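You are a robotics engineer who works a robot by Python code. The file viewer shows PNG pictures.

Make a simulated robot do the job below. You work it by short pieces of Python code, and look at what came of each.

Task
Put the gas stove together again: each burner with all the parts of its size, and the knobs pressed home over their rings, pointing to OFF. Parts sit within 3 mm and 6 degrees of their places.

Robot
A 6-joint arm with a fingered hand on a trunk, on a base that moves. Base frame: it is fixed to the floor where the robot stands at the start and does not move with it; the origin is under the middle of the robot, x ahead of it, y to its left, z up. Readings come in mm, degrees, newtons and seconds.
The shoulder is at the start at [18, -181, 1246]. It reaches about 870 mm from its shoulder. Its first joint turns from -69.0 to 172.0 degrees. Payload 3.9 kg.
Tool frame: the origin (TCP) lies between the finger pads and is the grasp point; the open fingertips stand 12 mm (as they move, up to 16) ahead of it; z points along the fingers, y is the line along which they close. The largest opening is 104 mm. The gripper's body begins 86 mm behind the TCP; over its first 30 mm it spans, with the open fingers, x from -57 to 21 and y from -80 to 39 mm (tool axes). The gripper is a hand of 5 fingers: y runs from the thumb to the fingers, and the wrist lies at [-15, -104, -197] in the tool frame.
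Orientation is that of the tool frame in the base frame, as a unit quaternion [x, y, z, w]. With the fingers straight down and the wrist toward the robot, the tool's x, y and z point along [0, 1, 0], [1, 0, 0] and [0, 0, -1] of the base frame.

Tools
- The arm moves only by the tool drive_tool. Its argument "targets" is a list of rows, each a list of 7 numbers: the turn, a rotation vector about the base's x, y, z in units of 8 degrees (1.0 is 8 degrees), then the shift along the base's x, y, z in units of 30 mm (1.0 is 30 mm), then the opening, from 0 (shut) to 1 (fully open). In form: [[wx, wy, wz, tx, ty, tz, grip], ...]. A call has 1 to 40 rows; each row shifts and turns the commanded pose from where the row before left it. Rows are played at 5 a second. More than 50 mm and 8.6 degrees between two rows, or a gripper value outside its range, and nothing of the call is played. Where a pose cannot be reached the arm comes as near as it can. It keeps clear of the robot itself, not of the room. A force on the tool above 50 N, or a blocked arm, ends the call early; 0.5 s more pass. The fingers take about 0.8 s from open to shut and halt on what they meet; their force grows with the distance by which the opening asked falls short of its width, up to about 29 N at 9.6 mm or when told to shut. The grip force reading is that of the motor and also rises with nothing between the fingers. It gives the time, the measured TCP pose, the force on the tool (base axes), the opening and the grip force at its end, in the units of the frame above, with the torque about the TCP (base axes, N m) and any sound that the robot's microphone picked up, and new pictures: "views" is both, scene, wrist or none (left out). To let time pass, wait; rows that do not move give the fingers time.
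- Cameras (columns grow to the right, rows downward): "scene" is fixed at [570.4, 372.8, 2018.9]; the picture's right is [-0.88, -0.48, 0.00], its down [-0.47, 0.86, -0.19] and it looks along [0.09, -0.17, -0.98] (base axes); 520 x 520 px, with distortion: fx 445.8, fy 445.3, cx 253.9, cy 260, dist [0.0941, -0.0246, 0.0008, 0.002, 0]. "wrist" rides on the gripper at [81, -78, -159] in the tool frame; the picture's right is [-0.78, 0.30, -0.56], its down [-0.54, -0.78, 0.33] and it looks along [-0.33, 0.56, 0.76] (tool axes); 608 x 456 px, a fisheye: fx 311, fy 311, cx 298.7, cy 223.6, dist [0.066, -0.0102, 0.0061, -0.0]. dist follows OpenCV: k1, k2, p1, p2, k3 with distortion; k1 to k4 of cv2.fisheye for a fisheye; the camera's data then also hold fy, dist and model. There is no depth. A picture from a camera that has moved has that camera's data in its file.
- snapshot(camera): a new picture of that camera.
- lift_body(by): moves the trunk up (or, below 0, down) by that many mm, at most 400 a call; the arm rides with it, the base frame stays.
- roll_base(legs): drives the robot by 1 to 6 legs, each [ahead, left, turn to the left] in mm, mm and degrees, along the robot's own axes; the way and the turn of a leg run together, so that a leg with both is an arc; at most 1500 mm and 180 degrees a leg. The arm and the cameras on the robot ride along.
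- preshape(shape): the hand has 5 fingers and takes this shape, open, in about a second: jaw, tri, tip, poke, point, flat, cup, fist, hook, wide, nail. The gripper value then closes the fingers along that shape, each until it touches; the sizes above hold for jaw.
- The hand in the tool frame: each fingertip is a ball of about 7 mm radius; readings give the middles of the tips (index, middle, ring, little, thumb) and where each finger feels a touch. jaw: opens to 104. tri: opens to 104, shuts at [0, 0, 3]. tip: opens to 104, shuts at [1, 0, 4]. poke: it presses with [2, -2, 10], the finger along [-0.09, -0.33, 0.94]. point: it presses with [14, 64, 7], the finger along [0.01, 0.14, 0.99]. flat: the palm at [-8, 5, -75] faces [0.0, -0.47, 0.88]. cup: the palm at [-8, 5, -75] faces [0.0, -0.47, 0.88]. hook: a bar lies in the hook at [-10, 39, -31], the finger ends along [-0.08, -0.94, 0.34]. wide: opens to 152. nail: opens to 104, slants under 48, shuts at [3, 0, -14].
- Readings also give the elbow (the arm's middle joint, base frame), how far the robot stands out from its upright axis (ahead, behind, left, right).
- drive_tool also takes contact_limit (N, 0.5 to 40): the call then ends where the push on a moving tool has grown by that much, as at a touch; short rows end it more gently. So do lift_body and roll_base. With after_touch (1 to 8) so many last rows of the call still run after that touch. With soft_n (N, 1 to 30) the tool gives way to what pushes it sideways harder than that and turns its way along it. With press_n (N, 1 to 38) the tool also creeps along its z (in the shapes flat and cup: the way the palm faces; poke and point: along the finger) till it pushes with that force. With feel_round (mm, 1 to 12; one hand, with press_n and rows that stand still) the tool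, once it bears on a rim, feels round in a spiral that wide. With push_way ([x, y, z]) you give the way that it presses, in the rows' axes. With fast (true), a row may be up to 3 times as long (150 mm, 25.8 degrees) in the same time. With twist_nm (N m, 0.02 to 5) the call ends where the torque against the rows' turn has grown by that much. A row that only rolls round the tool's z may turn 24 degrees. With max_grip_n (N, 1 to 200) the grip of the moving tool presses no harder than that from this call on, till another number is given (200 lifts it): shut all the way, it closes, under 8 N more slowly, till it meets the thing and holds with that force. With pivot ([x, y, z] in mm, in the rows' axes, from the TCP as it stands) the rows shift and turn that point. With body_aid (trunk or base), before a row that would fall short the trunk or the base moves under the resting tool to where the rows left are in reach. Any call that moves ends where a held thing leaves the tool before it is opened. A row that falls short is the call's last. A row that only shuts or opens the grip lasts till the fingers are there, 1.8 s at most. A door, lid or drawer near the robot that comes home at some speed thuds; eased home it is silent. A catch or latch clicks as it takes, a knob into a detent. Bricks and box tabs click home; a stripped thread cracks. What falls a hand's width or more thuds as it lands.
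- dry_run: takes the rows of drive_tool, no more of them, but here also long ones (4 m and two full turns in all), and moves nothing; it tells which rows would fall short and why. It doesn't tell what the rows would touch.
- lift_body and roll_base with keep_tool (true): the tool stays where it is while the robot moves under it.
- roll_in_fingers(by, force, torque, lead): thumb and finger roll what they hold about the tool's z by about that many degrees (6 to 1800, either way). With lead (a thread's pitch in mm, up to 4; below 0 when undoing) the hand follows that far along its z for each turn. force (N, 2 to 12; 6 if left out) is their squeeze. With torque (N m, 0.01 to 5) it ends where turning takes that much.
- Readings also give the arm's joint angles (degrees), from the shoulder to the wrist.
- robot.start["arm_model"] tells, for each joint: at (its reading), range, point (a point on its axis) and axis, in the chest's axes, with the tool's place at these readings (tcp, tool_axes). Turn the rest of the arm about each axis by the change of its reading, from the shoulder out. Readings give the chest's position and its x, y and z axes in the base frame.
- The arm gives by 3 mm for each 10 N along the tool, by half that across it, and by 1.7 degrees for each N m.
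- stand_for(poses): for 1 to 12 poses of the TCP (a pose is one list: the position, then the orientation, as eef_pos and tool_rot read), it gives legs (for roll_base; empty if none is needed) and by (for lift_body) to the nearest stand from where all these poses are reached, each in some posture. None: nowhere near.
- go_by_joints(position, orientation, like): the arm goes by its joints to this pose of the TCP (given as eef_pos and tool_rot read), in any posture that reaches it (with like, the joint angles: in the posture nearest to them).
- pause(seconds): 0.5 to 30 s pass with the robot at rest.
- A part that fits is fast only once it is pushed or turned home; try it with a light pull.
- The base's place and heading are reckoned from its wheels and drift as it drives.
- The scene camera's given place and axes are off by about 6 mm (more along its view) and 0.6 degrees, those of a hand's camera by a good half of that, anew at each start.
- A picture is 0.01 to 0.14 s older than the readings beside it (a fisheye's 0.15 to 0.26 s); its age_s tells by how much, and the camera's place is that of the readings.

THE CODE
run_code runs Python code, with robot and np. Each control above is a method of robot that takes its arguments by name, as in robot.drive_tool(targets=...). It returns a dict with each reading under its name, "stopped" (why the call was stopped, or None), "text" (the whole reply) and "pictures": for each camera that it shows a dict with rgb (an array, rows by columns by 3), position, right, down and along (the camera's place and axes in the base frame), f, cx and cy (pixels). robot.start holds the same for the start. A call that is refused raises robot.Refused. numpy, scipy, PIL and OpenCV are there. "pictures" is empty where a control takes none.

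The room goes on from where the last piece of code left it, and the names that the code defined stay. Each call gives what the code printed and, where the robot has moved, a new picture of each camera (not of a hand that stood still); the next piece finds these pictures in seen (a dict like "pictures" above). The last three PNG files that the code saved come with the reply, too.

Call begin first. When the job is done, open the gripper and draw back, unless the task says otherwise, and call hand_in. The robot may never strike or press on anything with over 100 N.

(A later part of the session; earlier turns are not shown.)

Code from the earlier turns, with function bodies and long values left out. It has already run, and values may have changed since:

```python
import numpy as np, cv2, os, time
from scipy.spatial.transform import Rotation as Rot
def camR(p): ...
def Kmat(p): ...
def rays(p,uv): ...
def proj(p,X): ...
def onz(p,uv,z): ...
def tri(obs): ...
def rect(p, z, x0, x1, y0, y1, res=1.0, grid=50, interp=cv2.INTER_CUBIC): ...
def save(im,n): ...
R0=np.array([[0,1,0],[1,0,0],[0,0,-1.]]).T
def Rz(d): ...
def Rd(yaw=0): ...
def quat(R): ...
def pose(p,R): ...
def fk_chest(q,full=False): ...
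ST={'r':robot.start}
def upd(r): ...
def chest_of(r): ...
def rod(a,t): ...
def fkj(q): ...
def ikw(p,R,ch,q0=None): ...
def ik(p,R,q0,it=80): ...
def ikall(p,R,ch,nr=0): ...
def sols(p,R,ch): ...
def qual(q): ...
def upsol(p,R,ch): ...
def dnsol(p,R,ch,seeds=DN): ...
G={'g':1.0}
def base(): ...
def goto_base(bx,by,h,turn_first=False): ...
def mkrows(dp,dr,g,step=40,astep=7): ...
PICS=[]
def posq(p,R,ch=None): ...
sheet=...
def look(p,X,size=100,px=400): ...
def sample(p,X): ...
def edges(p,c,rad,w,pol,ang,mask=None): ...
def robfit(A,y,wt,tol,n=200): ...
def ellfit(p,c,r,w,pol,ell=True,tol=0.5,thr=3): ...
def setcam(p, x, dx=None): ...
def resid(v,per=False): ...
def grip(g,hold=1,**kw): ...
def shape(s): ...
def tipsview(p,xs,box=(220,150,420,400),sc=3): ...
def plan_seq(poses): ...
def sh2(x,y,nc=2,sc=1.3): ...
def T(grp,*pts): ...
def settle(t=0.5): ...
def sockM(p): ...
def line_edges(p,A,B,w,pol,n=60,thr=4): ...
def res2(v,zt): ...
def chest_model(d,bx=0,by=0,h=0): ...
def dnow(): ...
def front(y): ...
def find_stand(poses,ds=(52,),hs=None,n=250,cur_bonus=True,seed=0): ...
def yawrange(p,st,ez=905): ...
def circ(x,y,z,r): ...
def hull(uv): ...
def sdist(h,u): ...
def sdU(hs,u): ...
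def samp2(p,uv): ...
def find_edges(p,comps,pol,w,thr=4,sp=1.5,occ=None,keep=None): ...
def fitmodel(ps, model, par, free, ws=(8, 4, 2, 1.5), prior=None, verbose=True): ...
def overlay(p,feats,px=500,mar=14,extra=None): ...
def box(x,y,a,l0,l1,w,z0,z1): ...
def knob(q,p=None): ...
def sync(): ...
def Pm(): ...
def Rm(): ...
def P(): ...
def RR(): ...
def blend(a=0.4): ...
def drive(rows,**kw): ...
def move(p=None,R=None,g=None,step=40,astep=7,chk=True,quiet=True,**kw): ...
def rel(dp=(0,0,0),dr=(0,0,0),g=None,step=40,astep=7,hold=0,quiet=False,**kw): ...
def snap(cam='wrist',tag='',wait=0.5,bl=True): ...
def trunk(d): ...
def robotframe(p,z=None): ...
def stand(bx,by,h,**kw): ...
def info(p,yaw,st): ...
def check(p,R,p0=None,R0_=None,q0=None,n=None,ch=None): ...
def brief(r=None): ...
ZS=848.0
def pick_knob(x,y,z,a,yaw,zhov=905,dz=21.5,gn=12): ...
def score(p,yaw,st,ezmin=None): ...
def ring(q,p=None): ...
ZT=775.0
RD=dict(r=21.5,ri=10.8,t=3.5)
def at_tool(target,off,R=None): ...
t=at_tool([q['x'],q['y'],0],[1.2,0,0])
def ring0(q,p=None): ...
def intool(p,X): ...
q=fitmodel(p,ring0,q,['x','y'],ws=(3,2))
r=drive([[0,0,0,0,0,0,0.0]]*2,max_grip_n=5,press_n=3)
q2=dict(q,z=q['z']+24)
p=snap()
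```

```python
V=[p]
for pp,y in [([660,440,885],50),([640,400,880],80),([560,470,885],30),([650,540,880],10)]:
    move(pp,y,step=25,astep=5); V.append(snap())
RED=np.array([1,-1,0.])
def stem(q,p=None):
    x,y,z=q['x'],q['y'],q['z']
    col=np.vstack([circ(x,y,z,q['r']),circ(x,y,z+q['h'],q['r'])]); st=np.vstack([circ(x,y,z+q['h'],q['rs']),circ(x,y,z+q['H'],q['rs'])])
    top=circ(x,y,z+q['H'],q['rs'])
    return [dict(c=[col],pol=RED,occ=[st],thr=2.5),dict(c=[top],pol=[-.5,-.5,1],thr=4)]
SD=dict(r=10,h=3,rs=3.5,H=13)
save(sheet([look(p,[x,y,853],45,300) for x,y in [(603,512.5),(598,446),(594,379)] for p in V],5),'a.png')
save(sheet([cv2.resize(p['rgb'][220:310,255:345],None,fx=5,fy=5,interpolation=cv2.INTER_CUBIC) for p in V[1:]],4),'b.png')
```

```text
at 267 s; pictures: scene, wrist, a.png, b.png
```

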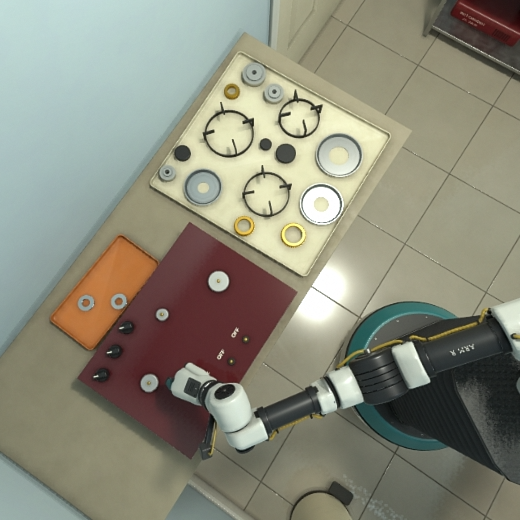

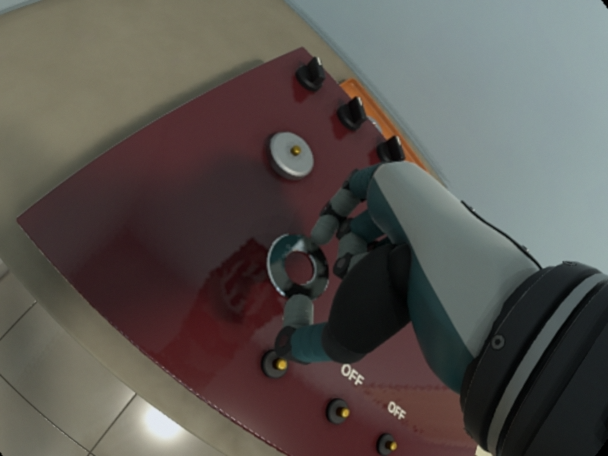

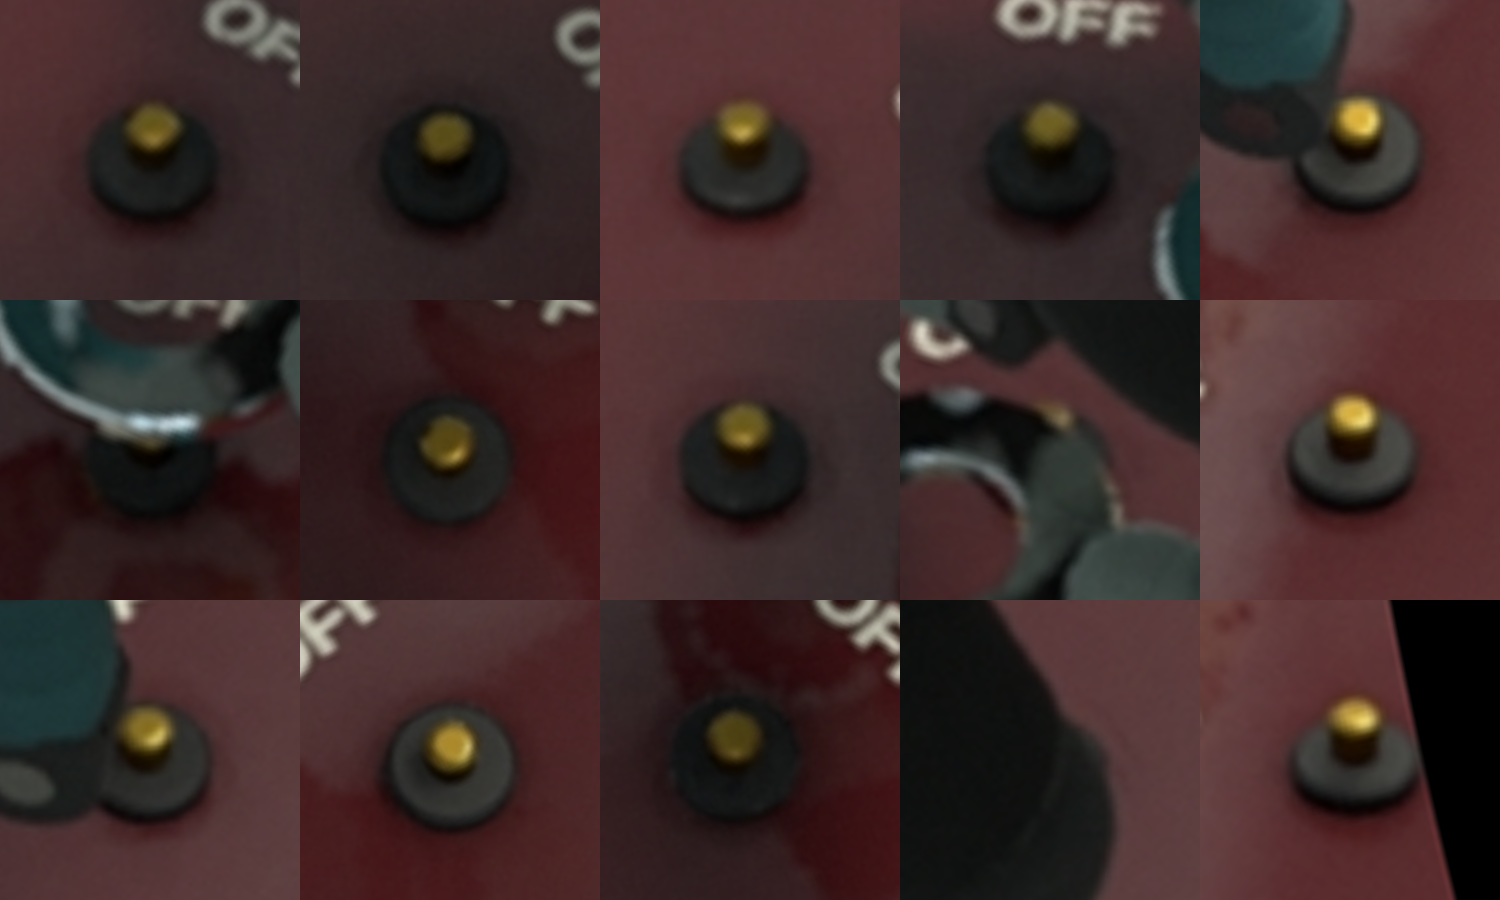

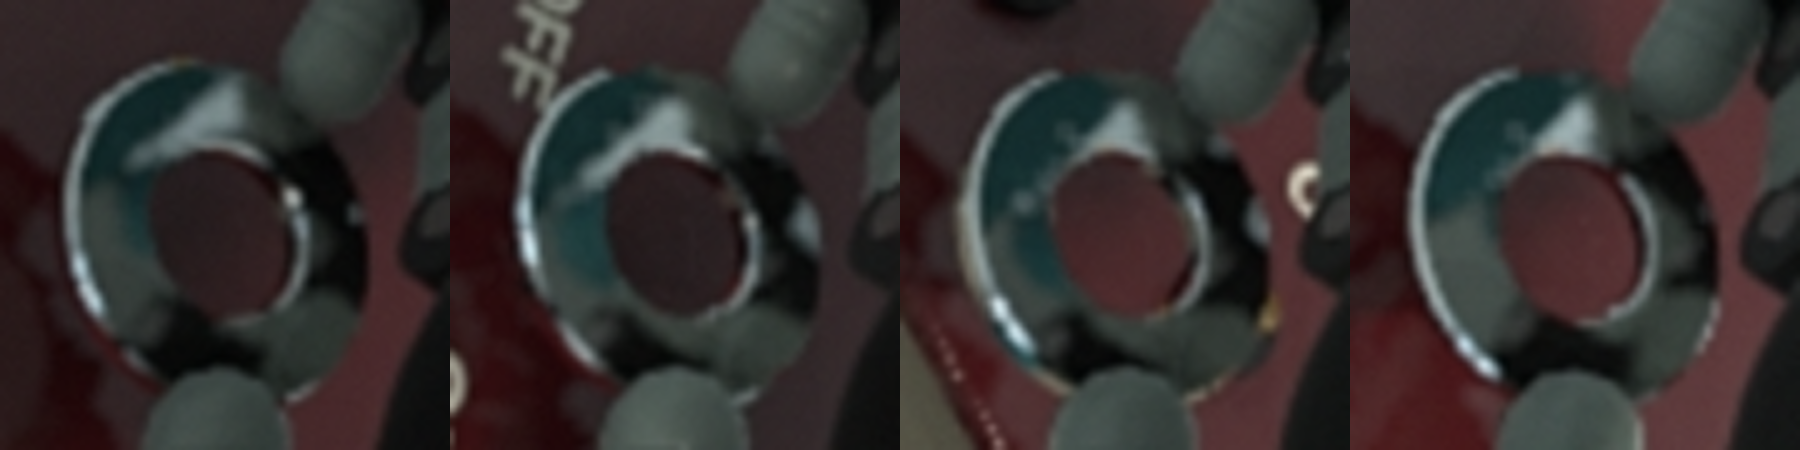

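```python
STM={}
for n,(x,y),vs in [('A',(603,512.5),[0,1,2,3]),('B',(598,446),[1,2,4]),('C',(594,379),[1,2,4])]:
    STM[n]=fitmodel([V[i] for i in vs],stem,dict(SD,x=x,y=y,z=ZS),['x','y','r','h','rs','H'],ws=(3,2,1.5))
def inhand(model):
    # params x,y,z are the part's bottom centre in the tool frame; tx,ty tilt about tool x,y
    def m(q,p):
        fs=model(dict(q,x=0,y=0,z=0),p)
        Rt=Rot.from_euler('xy',[q.get('tx',0),q.get('ty',0)],degrees=True).as_matrix()@R0.T
        tr=lambda c:(c@Rt.T+[q['x'],q['y'],q['z']])@p['R'].T+p['tcp']
        out=[]
        for f in fs:
            g=dict(f); g['c']=[tr(c) for c in f['c']]; g['occ']=[tr(c) for c in f.get('occ') or []]+tipballs(p); out.append(g)
        return out
    return m
SPH=np.array([[np.cos(a)*np.cos(e),np.sin(a)*np.cos(e),np.sin(e)] for a in np.radians(np.arange(0,360,30)) for e in np.radians([-75,-45,-15,15,45,75])])
def tipballs(p,r=8.5): return [p['tcp']+(t+r*SPH)@p['R'].T for t in p['tips']]
def ringR(q,p=None):
    x,y,z=q['x'],q['y'],q['z']+q['t']
    return [dict(c=[circ(x,y,z,q['r'])],pol=RED,thr=2),dict(c=[circ(x,y,z,q['ri'])],pol=-RED,thr=2)]
hr=inhand(ringR); ims=[]
for p in V:
    h=fitmodel(p,hr,dict(RD,x=1,y=0,z=-6,tx=0,ty=0),['x','y','z','tx','ty'],ws=(4,2,1.5),prior={'z':0.3,'tx':2}); ims.append(overlay(p,hr(h,p),400))
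ims+=[overlay(V[i],stem(STM[n]),400,8) for n,i in [('A',0),('B',2),('C',4)]]
save(sheet(ims,4),'a.png')
```

```text
{'x': 602.12, 'y': 512.14, 'r': 9.42, 'h': 4.63, 'rs': 3.47, 'H': 10.98, 'frac': 0.66, 'rms': 0.5}
{'x': 597.11, 'y': 446.03, 'r': 9.63, 'h': 4.97, 'rs': 3.55, 'H': 11.33, 'frac': 0.75, 'rms': 0.38}
{'x': 592.34, 'y': 380.22, 'r': 9.62, 'h': 5.43, 'rs': 3.3, 'H': 12.08, 'frac': 0.75, 'rms': 0.41}
{'x': 6.04, 'y': 0.4, 'z': -6.56, 'tx': 0.98, 'ty': -2.94, 'frac': 0.63, 'rms': 0.44}
{'x': 6.13, 'y': 0.42, 'z': -6.56, 'tx': 1.34, 'ty': -3.05, 'frac': 0.66, 'rms': 0.41}
{'x': 5.35, 'y': 0.87, 'z': -5.73, 'tx': 2.59, 'ty': -4.29, 'frac': 0.63, 'rms': 0.45}
{'x': 4.51, 'y': 1.57, 'z': -4.12, 'tx': 2.0, 'ty': -5.23, 'frac': 0.58, 'rms': 0.43}
{'x': 6.15, 'y': -0.29, 'z': -6.6, 'tx': 0.38, 'ty': -4.49, 'frac': 0.61, 'rms': 0.45}
at 267 s; pictures: a.png
```

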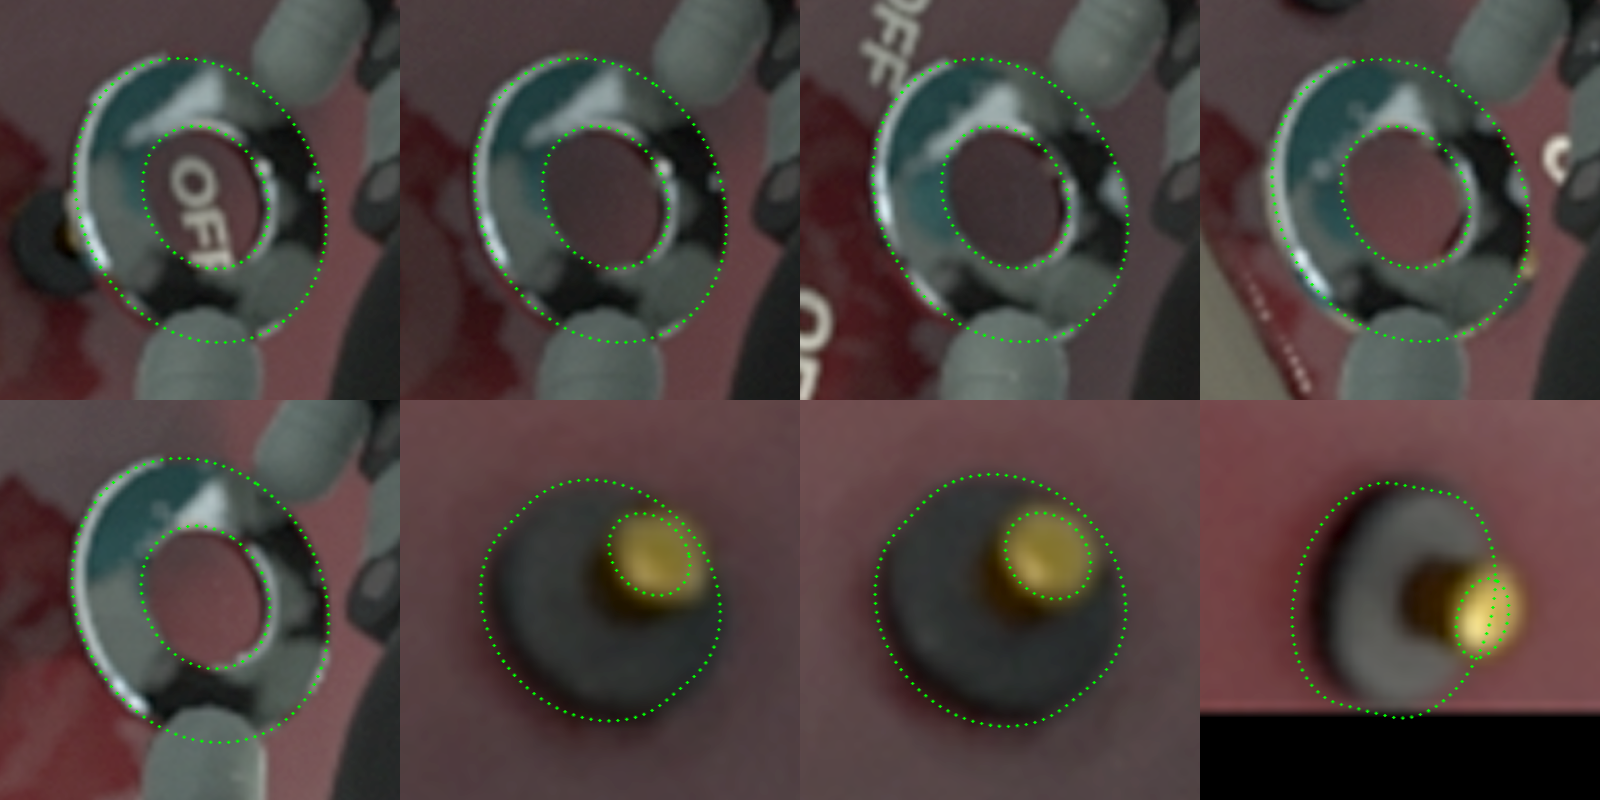

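```python
SD=dict(r=9.55,h=4.8,rs=3.6,H=11.8)
def ring_hand(p,h0=None):
    h=fitmodel(p,hr,h0 or dict(RD,x=3,y=0,z=-5.8,tx=0,ty=0),['x','y','tx','ty'],ws=(4,2,1.5),prior={'tx':1.5,'ty':3}); return h
def fit_stem(p,x,y,ws=(4,2,1.5)): return fitmodel(p,stem,dict(SD,x=x,y=y,z=ZS),['x','y'],ws=ws)
off=np.array([5.5,0.5,-5.8])
t=at_tool([602.2,512.2,ZS+45],off,Rd(35)); move(t,35,step=25,astep=5)
p=snap(); h=ring_hand(p); s=fit_stem(p,602.2,512.2); o1=overlay(p,hr(h,p)+stem(s),600)
off=np.array([h['x'],h['y'],h['z']])
t=at_tool([s['x'],s['y'],ZS+14],off); move(t,step=10)
p=snap(); h=ring_hand(p,h); 
save(sheet([o1,overlay(p,hr(h,p)+stem(s),600)]),'a.png')
```

```text
{'x': 5.81, 'y': 0.27, 'tx': 2.06, 'ty': -5.63, 'frac': 0.66, 'rms': 0.45}
{'x': 602.0, 'y': 511.61, 'frac': 0.42, 'rms': 0.37}
{'x': 5.62, 'y': 0.25, 'tx': 1.89, 'ty': -7.84, 'frac': 0.45, 'rms': 0.42}
at 270 s; pictures: scene, wrist, a.png
```

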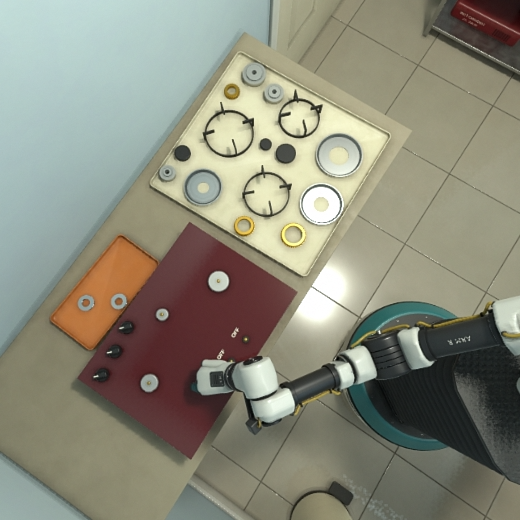

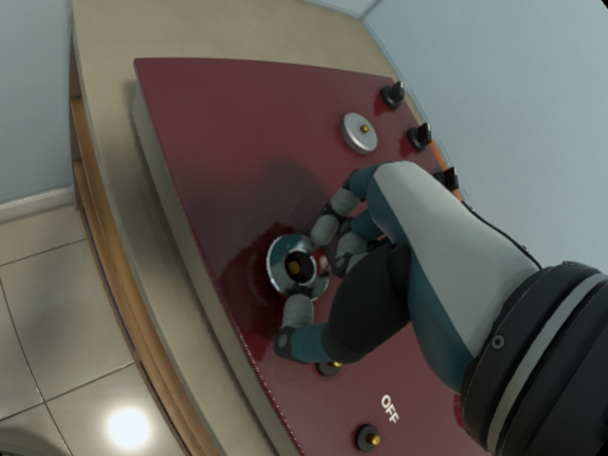

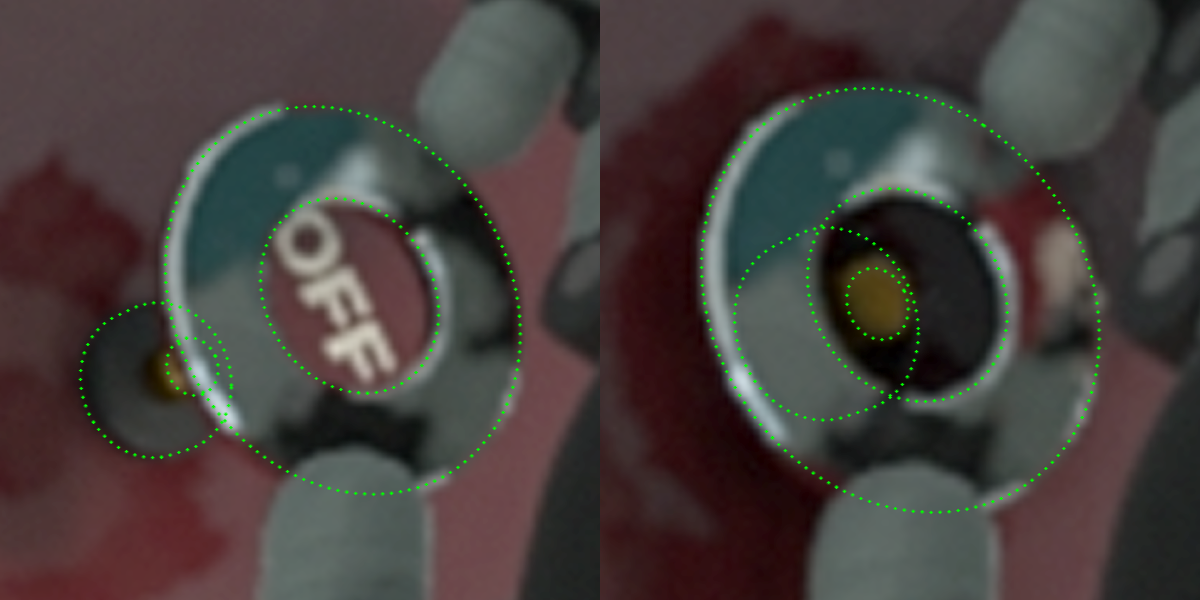

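```python
print(P())
r=rel([0,0,-17],step=1,contact_limit=2); settle(); brief()
p=snap(); h=ring_hand(p,h); save(overlay(p,hr(h,p)+stem(s),700),'a.png')
```

```text
[605.27 506.22 855.91]
t 274.0 p [606.4, 506.1, 844.0] e [ 0.2 -0.2 35.1] F [-1.3, 0.7, -0.7] gap 36.3 gf 3.4 STOP:stopped in row 15: the force on the tool changed by as much as was asked {'touch': [[-0.1, 21.4, -7.9], None, None, None, [2.3, -21.4, -8.0]]}
t 274.5 p [606.4, 506.2, 844.2] e [ 0.2 -0.2 35.1] F [-1.8, 0.1, -0.8] gap 36.3 gf 3.2  {'mean force': [-1.13, -0.09, -0.31], 'touch': [[0.0, 21.2, -8.1], None, None, None, [2.6, -20.4, -7.5]]}
{'x': 5.83, 'y': 0.99, 'tx': -0.54, 'ty': -4.25, 'frac': 0.37, 'rms': 0.43}
at 275 s; pictures: scene, wrist, a.png
```

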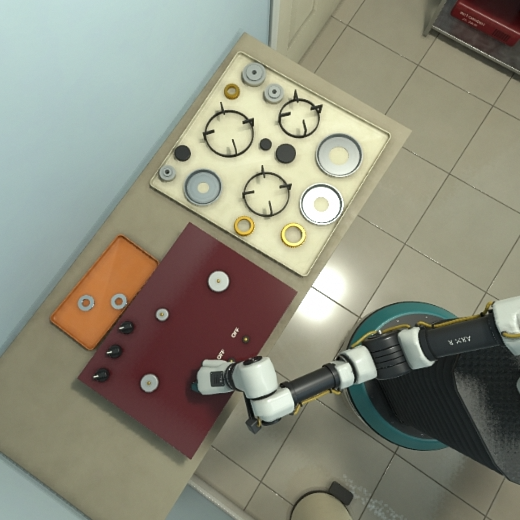

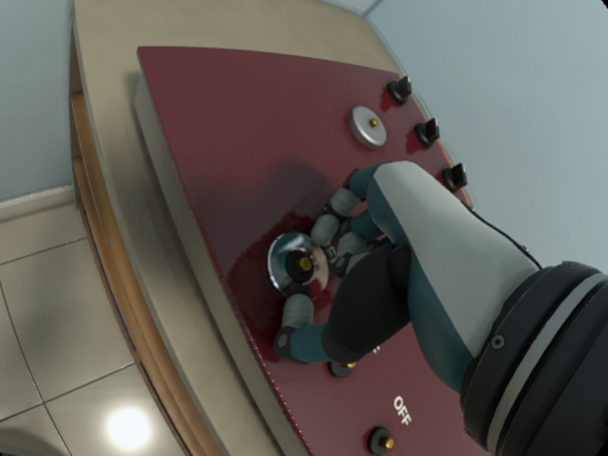

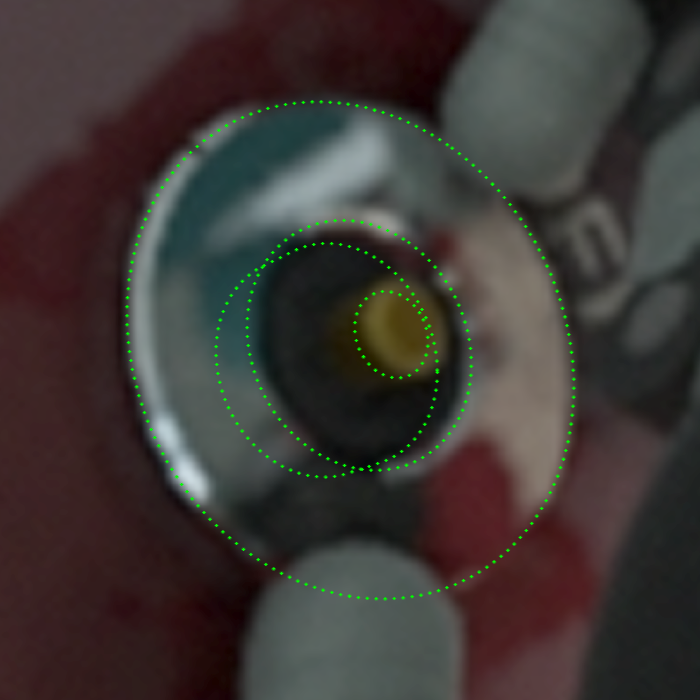

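```python
rel([-1.2,0,0])
r=rel([0,0,-5],step=0.7,contact_limit=2); settle(); brief()
grip(0.47); rel([0,0,30],step=6)
move([660,510,885],45)
p=snap(); qr=fitmodel(p,ringR,dict(RD,x=s['x'],y=s['y'],z=ZS),['x','y'],ws=(4,2)); s2=fit_stem(p,s['x'],s['y'])
save(sheet([overlay(p,ringR(qr)+stem(s2),600),look(p,[s['x'],s['y'],ZS],70,600)]),'a.png')
```

```text
t 275.6 p [603.6, 506.4, 843.6] e [ 0.2 -0.2 35.1] F [0.8, -0.3, -1.0] gap 36.2 gf 2.9  {'touch': [[-0.4, 20.3, -8.0], None, None, None, [2.9, -21.2, -6.9]]}
t 277.1 p [604.4, 506.6, 843.8] e [ 0.2 -0.2 35.1] F [0.5, -0.4, 0.1] gap 36.4 gf 3.1 STOP:stopped in row 5: the force on the tool changed by as much as was asked {'touch': [[-0.2, 20.6, -8.7], None, None, None, [2.8, -21.0, -8.2]]}
t 277.6 p [604.3, 506.3, 843.9] e [ 0.2 -0.2 35.1] F [0.0, 0.7, 0.6] gap 36.4 gf 2.6  {'mean force': [-0.18, -0.14, 0.15], 'touch': [[-0.4, 21.0, -7.3], None, None, None, [3.1, -21.0, -7.3]]}
t 279.0 p [603.9, 506.4, 843.7] e [ 0.2 -0.2 35.1] F [0.0, -0.5, -0.4] gap 48.3 gf 0.1  {'mean force': [0.02, -0.01, 0.23]}
t 280.4 p [603.5, 506.4, 874.0] e [ 0.2 -0.2 35.1] F [-0.1, 0.0, 0.2] gap 48.3 gf 0.1  
{'x': 601.57, 'y': 512.01, 'frac': 0.43, 'rms': 0.51}
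{'x': 602.31, 'y': 511.81, 'frac': 0.3, 'rms': 0.14}
at 282 s; pictures: scene, wrist, a.png
```

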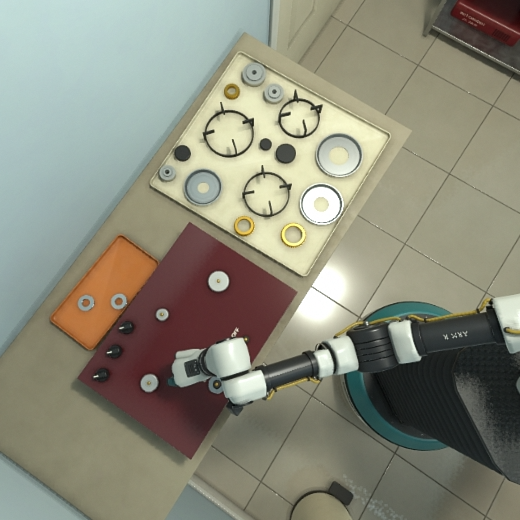

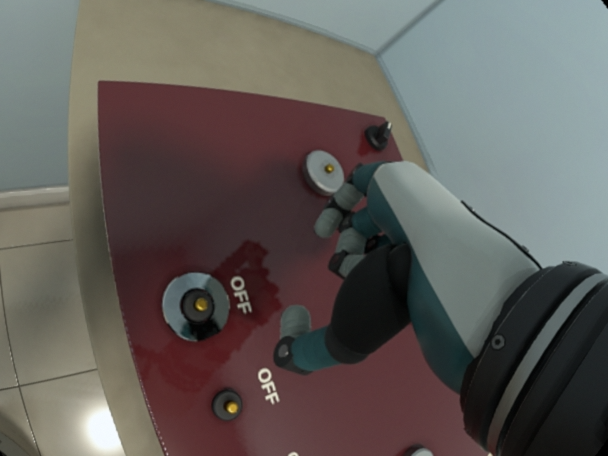

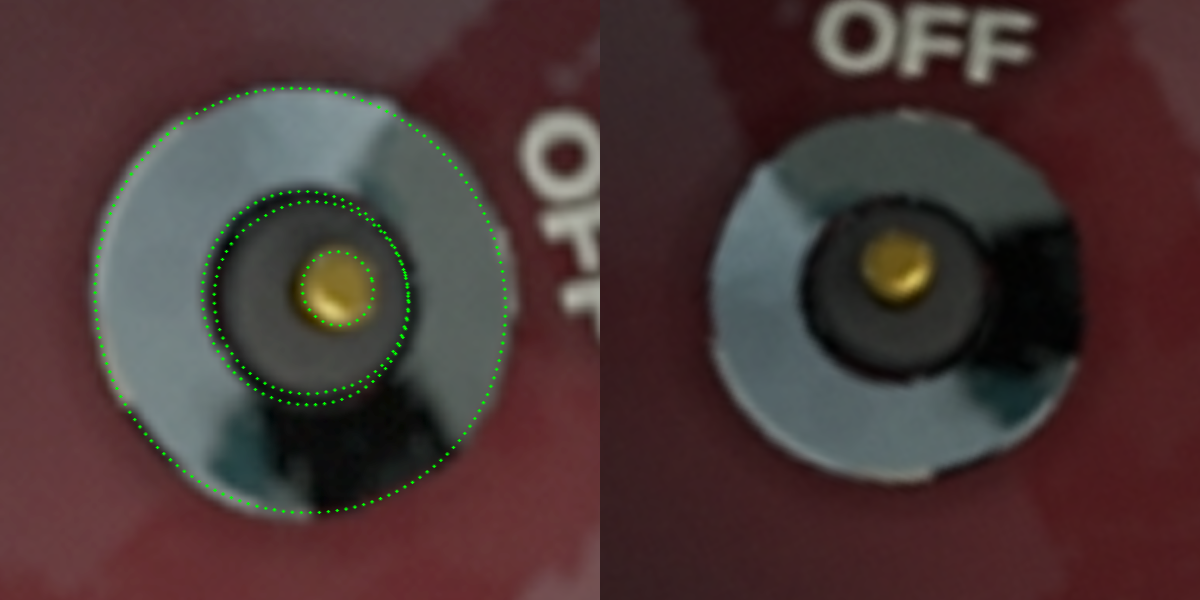

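```python
RD=dict(r=21.7,ri=11.0,t=3.8)
def travel(z=915,yaw=None):
    b=base(); 
    if P()[2]<z-3: move([P()[0],P()[1],z],step=20)
    move(robotframe([645,-355,z]),b[2]-5 if yaw is None else yaw,step=30,astep=6)
def ring_down(x,y,yaw):
    move([x,y,900],yaw); move([x,y,850]); p1=snap()
    q=fitmodel(p1,ring,dict(RD,x=x,y=y,z=ZT),['x','y'],ws=(10,5,2))
    move([q['x'],q['y'],812],step=15); p=snap()
    q=fitmodel([p1,p],ring,q,['x','y'],ws=(3,2))
    t=at_tool([q['x'],q['y'],0],[1.0,0,0])
    r=move([t[0],t[1],778],step=6,contact_limit=3); assert not r['stopped']
    r=rel([0,0,-14],step=1,contact_limit=2); settle(); brief()
    p=snap(); q2=fitmodel(p,ring0,q,['x','y'],ws=(2,)); print(intool(p,[q['x'],q['y'],ZT]),intool(p,[q2['x'],q2['y'],ZT]))
    save(sheet([overlay(p1,ring(q),600,30),overlay(p,ring(q),600,30)]),'a.png')
    return q
travel(); p=snap(); save(look(p,[602,512,850],70,600),'b.png')
stand(210,320,52)
b=base(); print(info([955,463,768],72,[*b,52]),info([955,463,900],72,[*b,52]))
q=ring_down(955,461,72)
```

```text
base [215.2 325.3  52.2] t 287.4 p [892.3, 612.7, 913.0] e [ 0.   0.3 46.9] F [0.6, 0.3, -0.5] gap 48.3 gf 0.1  
((48, 59), [640, 256, 992]) ((33, 74), [659, 231, 1019])
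{'x': 956.28, 'y': 462.93, 'frac': 0.72, 'rms': 0.41}
{'x': 956.21, 'y': 462.68, 'frac': 0.58, 'rms': 0.44}
t 297.2 p [957.9, 462.6, 768.2] e [ 0.4 -0.1 72.2] F [-0.4, -0.3, 0.2] gap 48.3 gf 0.1 STOP:stopped in row 12: the force on the tool changed by as much as was asked {'touch': [None, None, None, None, [-2.4, -27.2, -6.1]]}
t 297.7 p [958.2, 462.9, 769.4] e [ 0.2 -0.1 72.2] F [0.8, -0.4, 1.9] gap 48.5 gf 0.0  {'mean force': [0.04, -0.38, 1.1], 'touch': [None, None, None, None, [-1.4, -26.6, -4.7]]}
{'x': 957.1, 'y': 463.03, 'frac': 0.41, 'rms': 0.43}
[ 1.72 -0.57 -6.43] [ 0.97  0.03 -6.43]
at 298 s; pictures: scene, wrist, b.png, a.png
```

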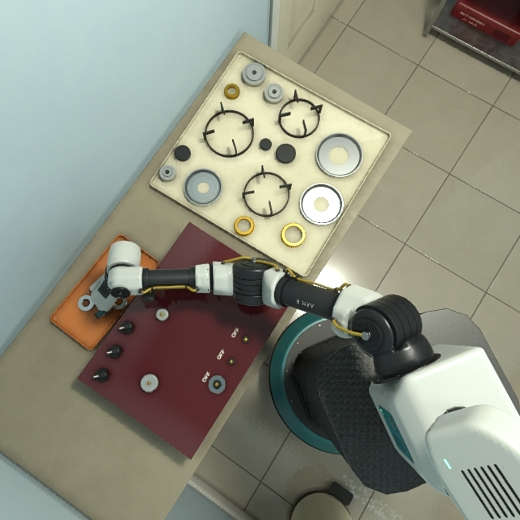

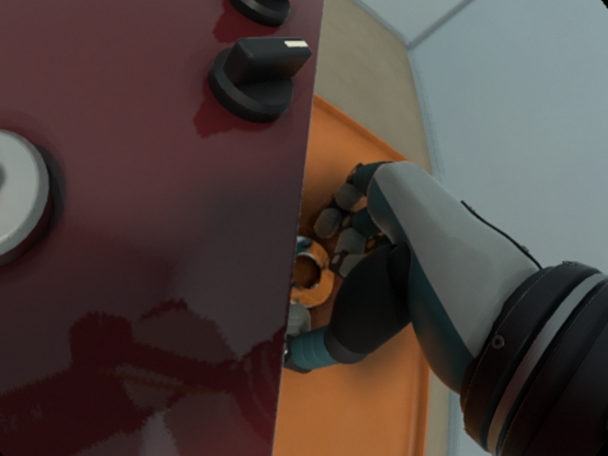

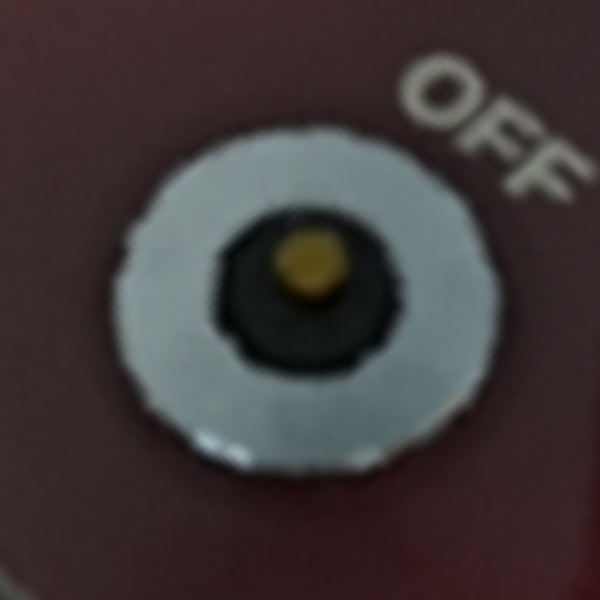

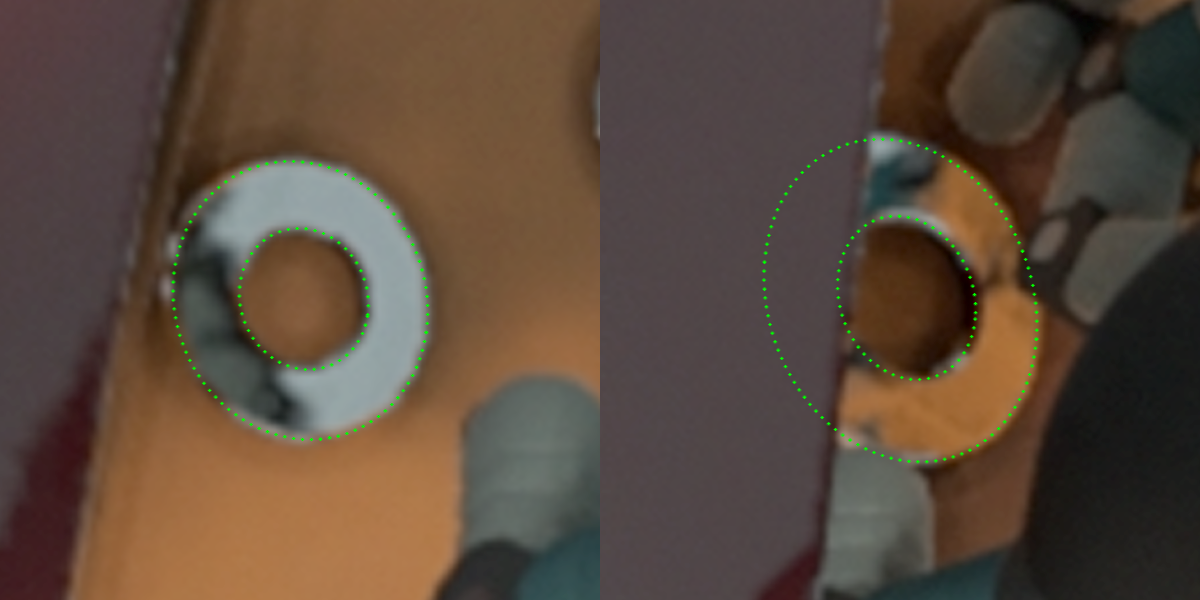

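```python
def ring_pinch():
    drive([[0,0,0,0,0,0,G['g']]]*3,press_n=3)
    G['g']=0.0
    r=drive([[0,0,0,0,0,0,0.0]]*2,max_grip_n=5,press_n=3); brief()
    r=rel([0,0,24],step=8); assert not r['stopped'] and r['finger_gap']>33
ring_pinch()
move([P()[0],P()[1],905],step=15)
travel(905)
stand(-45,130,52)
def ring_hover(x,y,yaw):
    global h,s
    move([x+30,y,890],yaw,step=25,astep=5); p=snap(); h=ring_hand(p); s=fit_stem(p,x,y,(10,5,2,1.5)); o1=overlay(p,hr(h,p)+stem(s),600)
    off=np.array([h['x'],h['y'],h['z']])
    move(at_tool([s['x'],s['y'],ZS+15],off),step=10)
    p=snap(); h=ring_hand(p,h); 
    save(sheet([o1,overlay(p,hr(h,p)+stem(s),600)]),'a.png')
ring_hover(597,446,35)
```

```text
t 300.6 p [957.4, 461.6, 768.0] e [ 0.3 -0.2 72.2] F [0.3, 0.0, 2.7] gap 37.9 gf 4.9  {'mean force': [-0.46, -0.49, 3.7], 'touch': [[0.0, 22.2, -9.2], None, None, None, [2.9, -21.9, -9.3]]}
t 301.6 p [957.3, 462.6, 791.4] e [ 0.2 -0.1 72.2] F [0.5, 0.0, -0.1] gap 36.5 gf 3.2  {'touch': [[-0.1, 20.8, -8.0], None, None, None, [4.2, -21.4, -7.8]]}
base [-52.4 123.   52.3] t 308.3 p [623.1, 421.1, 904.0] e [-0.3  0.  47.3] F [0.6, 0.2, -0.2] gap 37.1 gf 2.8  {'touch': [[0.5, 21.2, -8.5], None, None, None, [3.9, -22.1, -8.8]]}
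{'x': 1.76, 'y': 0.16, 'tx': 1.58, 'ty': 0.12, 'frac': 0.56, 'rms': 0.48}
{'x': 596.94, 'y': 444.53, 'frac': 0.93, 'rms': 0.35}
{'x': 1.8, 'y': -0.08, 'tx': 1.6, 'ty': 0.09, 'frac': 0.38, 'rms': 0.42}
at 312 s; pictures: scene, wrist, a.png
```

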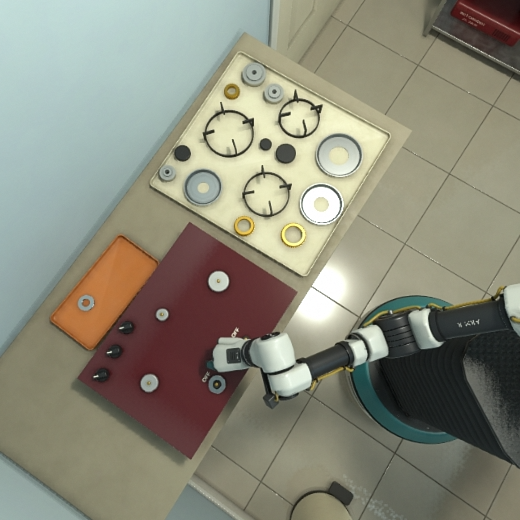

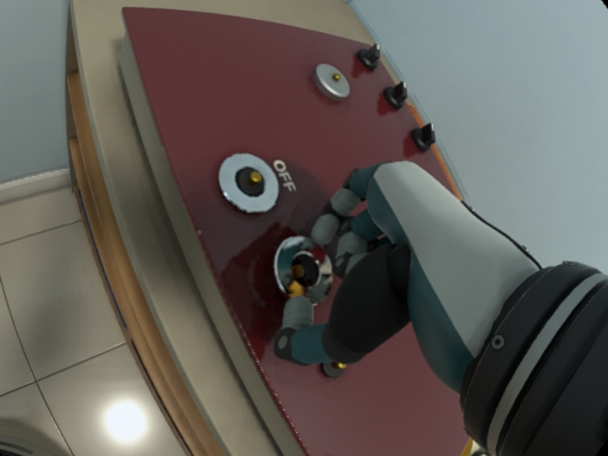

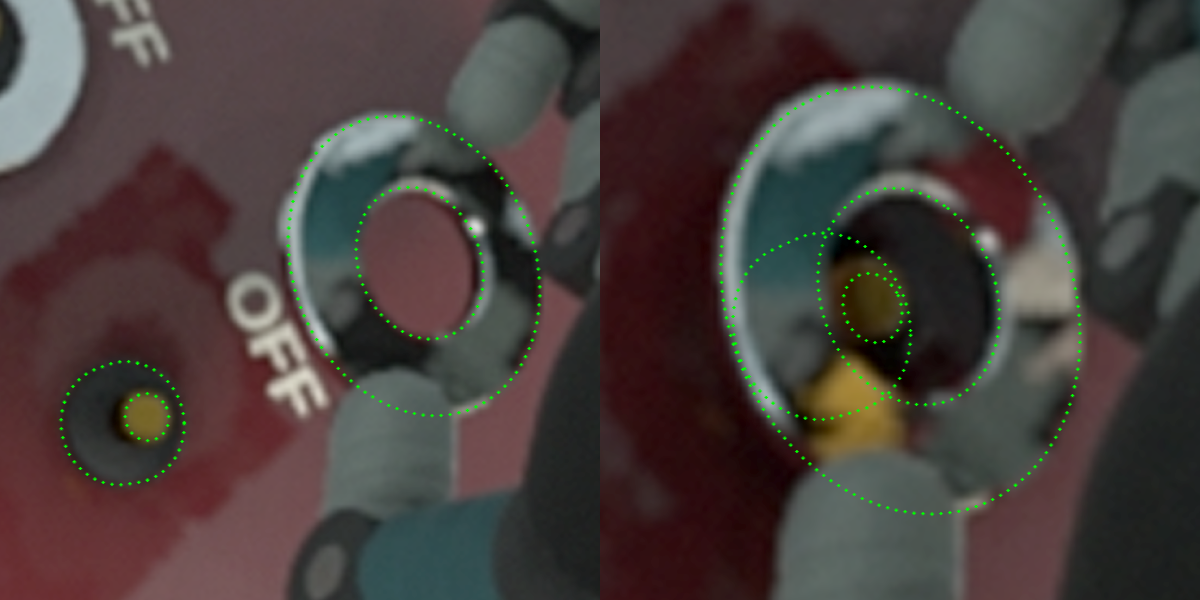

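```python
def stemtop(q,p=None): return [dict(c=[circ(q['x'],q['y'],q['z']+q['H'],q['rs'])],pol=[-.7,-.3,1],thr=2)]
def ring_place():
    global s
    p=PICS[-1]; s2=fitmodel(p,stemtop,dict(s,rs=3.9),['x','y'],ws=(3,2))
    x,y=(s['x']*0.35+s2['x']*0.65,s['y']*0.35+s2['y']*0.65) if s2['frac']>0.6 else (s['x'],s['y'])
    move(at_tool([x,y,ZS+11],[h['x'],h['y'],h['z']]))
    r=rel([0,0,-14],step=1,contact_limit=2.5); settle(); brief()
    return r['eef_pos'][2]
def ring_release():
    grip(0.47); rel([0,0,30],step=6)
    move([s['x']+55,s['y'],885],45)
    p=snap(); qr=fitmodel(p,ringR,dict(RD,x=s['x'],y=s['y'],z=ZS),['x','y'],ws=(4,2)); s2=fitmodel(p,stemtop,s,['x','y'],ws=(3,2))
    save(sheet([overlay(p,ringR(qr)+stem(s2),600),look(p,[s['x'],s['y'],ZS],70,600)]),'a.png')
z=ring_place()
if z<844.5: ring_release()
```

```text
{'x': 597.48, 'y': 445.56, 'frac': 0.67, 'rms': 0.23}
t 316.0 p [598.2, 443.1, 843.2] e [ 0.2 -0.  35. ] F [-1.3, 0.3, 0.2] gap 37.6 gf 2.7 STOP:stopped in row 14: the force on the tool changed by as much as was asked {'touch': [[0.0, 20.6, -8.3], None, None, None, [3.8, -21.6, -8.2]]}
t 316.5 p [598.3, 443.2, 843.2] e [-0.  -0.2 34.8] F [-0.9, -0.3, -0.5] gap 37.6 gf 3.6  {'mean force': [-1.07, 0.04, 0.4], 'touch': [[0.6, 20.7, -8.6], None, None, None, [4.9, -21.8, -7.8]]}
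t 317.9 p [600.0, 445.2, 843.4] e [ 0.1 -0.2 34.8] F [0.5, 1.0, 1.4] gap 49.2 gf 0.1  {'mean force': [-0.06, -0.51, 0.34], 'touch': [None, None, None, None, [-3.5, -27.1, -5.3]]}
t 319.4 p [598.9, 443.8, 872.6] e [ 0.1 -0.2 34.8] F [-0.3, -0.2, 0.1] gap 49.2 gf 0.0  
{'x': 598.15, 'y': 445.28, 'frac': 0.48, 'rms': 0.51}
{'x': 597.12, 'y': 444.64, 'frac': 1.0, 'rms': 0.16}
at 321 s; pictures: scene, wrist, a.png
```

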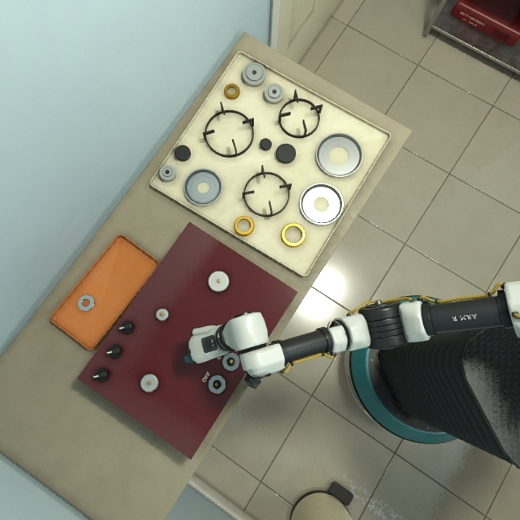

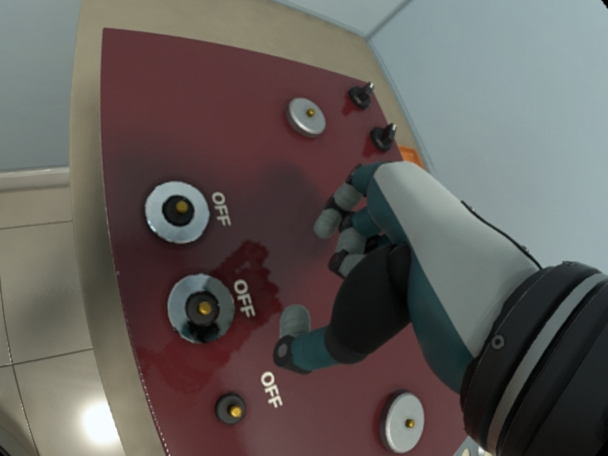

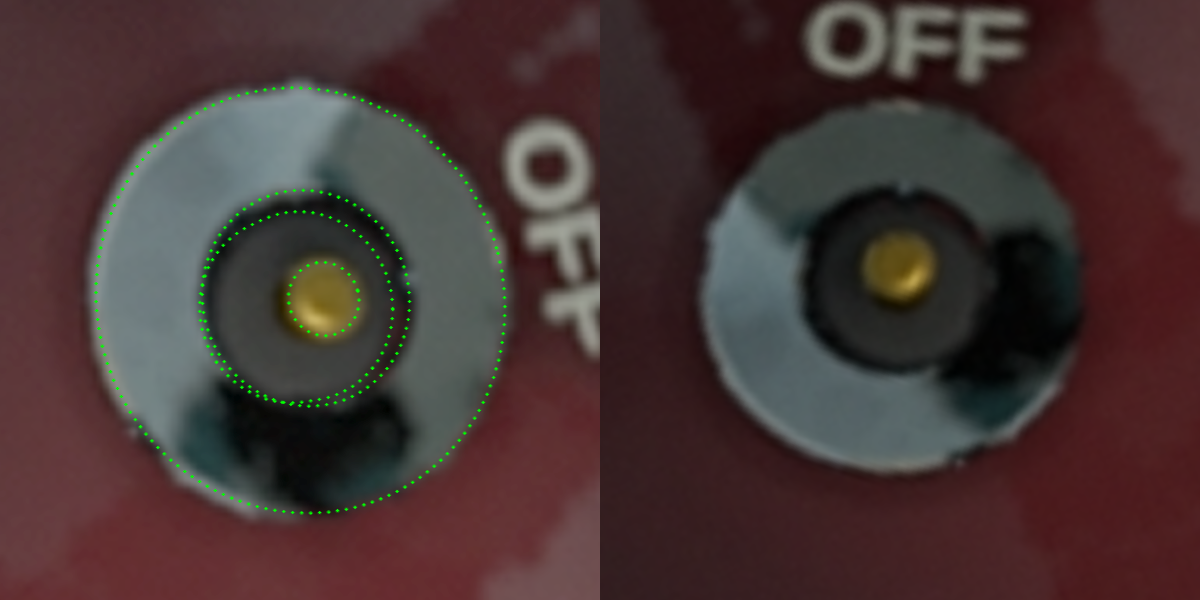

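```python
ZS=849.0
travel()
stand(208,362,52)
move([940,540,915],45); trunk(110)
b=base(); print(info([1031,510,768],45,[*b,110]),info([1031,510,900],45,[*b,110]))
q=ring_down(1032,509,45)
```

```text
base [206.1 363.7  52.1] t 325.5 p [882.6, 652.9, 916.2] e [ 0.   0.  47.3] F [-0.1, 0.2, -0.8] gap 49.2 gf 0.1  
trunk 110 t 329.6 p [939.5, 538.1, 914.7] e [ 0.   0.3 44.8] F [-0.1, -0.4, -0.3] gap 49.2 gf 0.1  {'mean force': [-0.15, 0.49, 0.34]}
((39, 42), [663, 352, 978]) ((36, 61), [678, 345, 1007])
{'x': 1030.63, 'y': 505.63, 'frac': 0.62, 'rms': 0.5}
{'x': 1030.46, 'y': 506.18, 'frac': 0.54, 'rms': 0.53}
t 338.3 p [1031.5, 504.3, 769.2] e [ 0.  0. 45.] F [1.3, -0.1, 1.1] gap 49.2 gf 0.1 STOP:stopped in row 12: the force on the tool changed by as much as was asked {'touch': [[4.1, 29.6, -5.3], None, None, None, [-2.1, -26.9, -5.2]]}
t 338.8 p [1031.4, 504.4, 769.2] e [ 0.  0. 45.] F [0.9, 0.3, 1.3] gap 49.2 gf 0.0  {'mean force': [0.21, -0.4, 1.4], 'touch': [[4.3, 28.3, -5.6], None, None, None, [-3.7, -27.5, -4.2]]}
{'x': 1031.43, 'y': 505.57, 'frac': 0.5, 'rms': 0.47}
[ 2.01  0.59 -5.8 ] [ 0.89  0.85 -5.8 ]
at 339 s; pictures: scene, wrist, a.png
```

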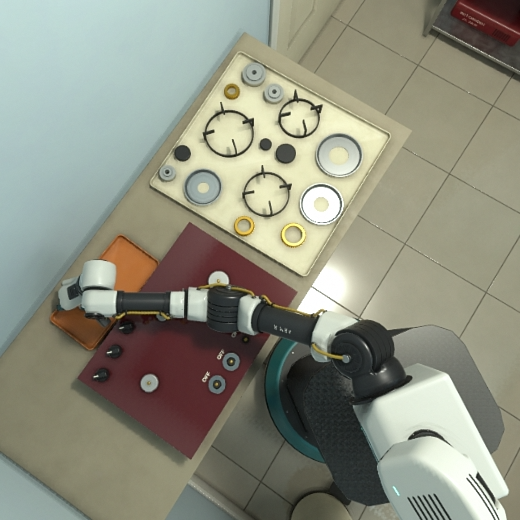

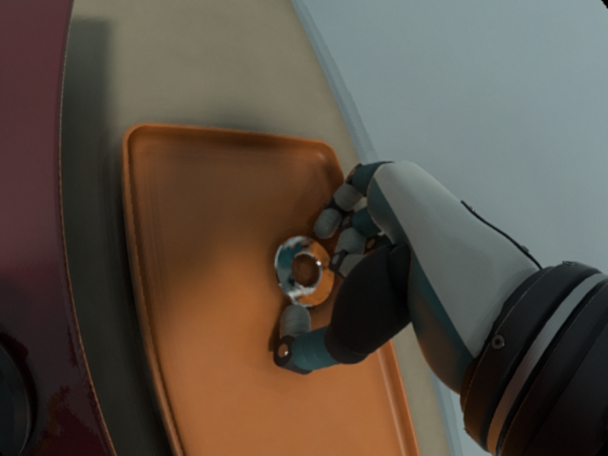

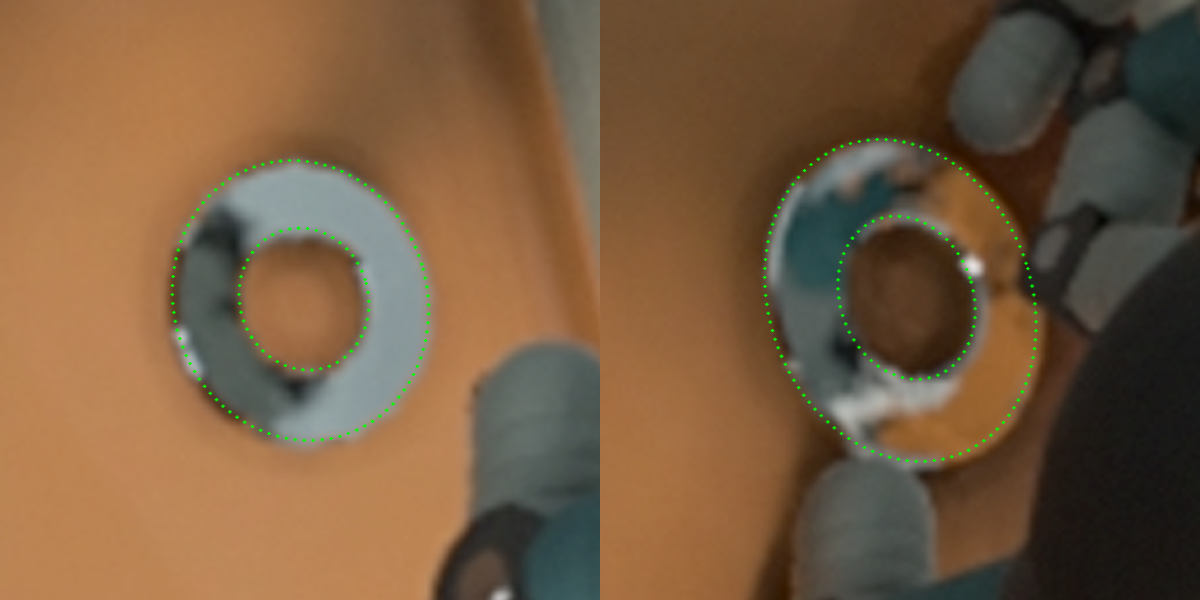

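```python
ring_pinch()
move([P()[0],P()[1],905],step=15)
move([940,540,910],step=25); trunk(52)
travel(905)
stand(-45,70,52)
ring_hover(592,379,35)
z=ring_place()
```

```text
t 341.1 p [1031.2, 504.7, 768.5] e [ 0.  -0.1 45. ] F [-0.5, -0.9, 2.4] gap 38.4 gf 5.4  {'mean force': [0.04, 0.04, 1.38], 'touch': [[-0.3, 19.8, -8.4], None, None, None, [-1.2, -21.9, -9.5]]}
t 342.2 p [1031.0, 504.2, 790.5] e [ 0.  -0.1 45. ] F [-0.4, -0.3, 0.1] gap 36.7 gf 4.9  {'touch': [[-1.6, 21.0, -7.8], None, None, None, [-1.9, -21.5, -7.2]]}
trunk 54 t 347.6 p [939.7, 539.4, 907.1] e [-0.1 -0.1 45. ] F [0.8, -0.1, 0.0] gap 36.6 gf 4.8  {'mean force': [-0.23, -0.21, 0.22], 'touch': [[-3.3, 21.3, -8.5], None, None, None, [-2.4, -22.2, -6.7]]}
base [-39.3  67.8  52.2] t 352.2 p [632.1, 361.4, 906.7] e [ 0.2  0.2 46.9] F [-0.6, 0.4, -0.4] gap 36.6 gf 5.3  {'touch': [[-2.8, 21.0, -8.0], None, None, None, [-1.5, -22.0, -6.5]]}
{'x': 1.31, 'y': 0.03, 'tx': -0.17, 'ty': -18.24, 'frac': 0.58, 'rms': 0.41}
{'x': 593.61, 'y': 377.59, 'frac': 0.95, 'rms': 0.32}
{'x': 2.2, 'y': -0.59, 'tx': 0.24, 'ty': -12.4, 'frac': 0.43, 'rms': 0.51}
{'x': 593.71, 'y': 378.09, 'frac': 1.0, 'rms': 0.32}
t 360.1 p [595.6, 375.6, 842.6] e [ 0.1 -0.1 35.1] F [-0.8, -0.1, 0.7] gap 36.6 gf 4.9 STOP:stopped in row 14: the force on the tool changed by as much as was asked {'touch': [[-1.0, 21.7, -8.7], None, None, None, [-1.8, -22.4, -6.7]]}
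t 360.6 p [595.2, 374.9, 841.9] e [ 0.1 -0.1 35.1] F [-0.4, -0.3, 0.1] gap 36.6 gf 4.6  {'mean force': [0.02, -0.34, 0.65], 'touch': [[-0.6, 21.0, -8.4], None, None, None, [-1.7, -21.5, -6.8]]}
at 361 s; pictures: scene, wrist, a.png
```

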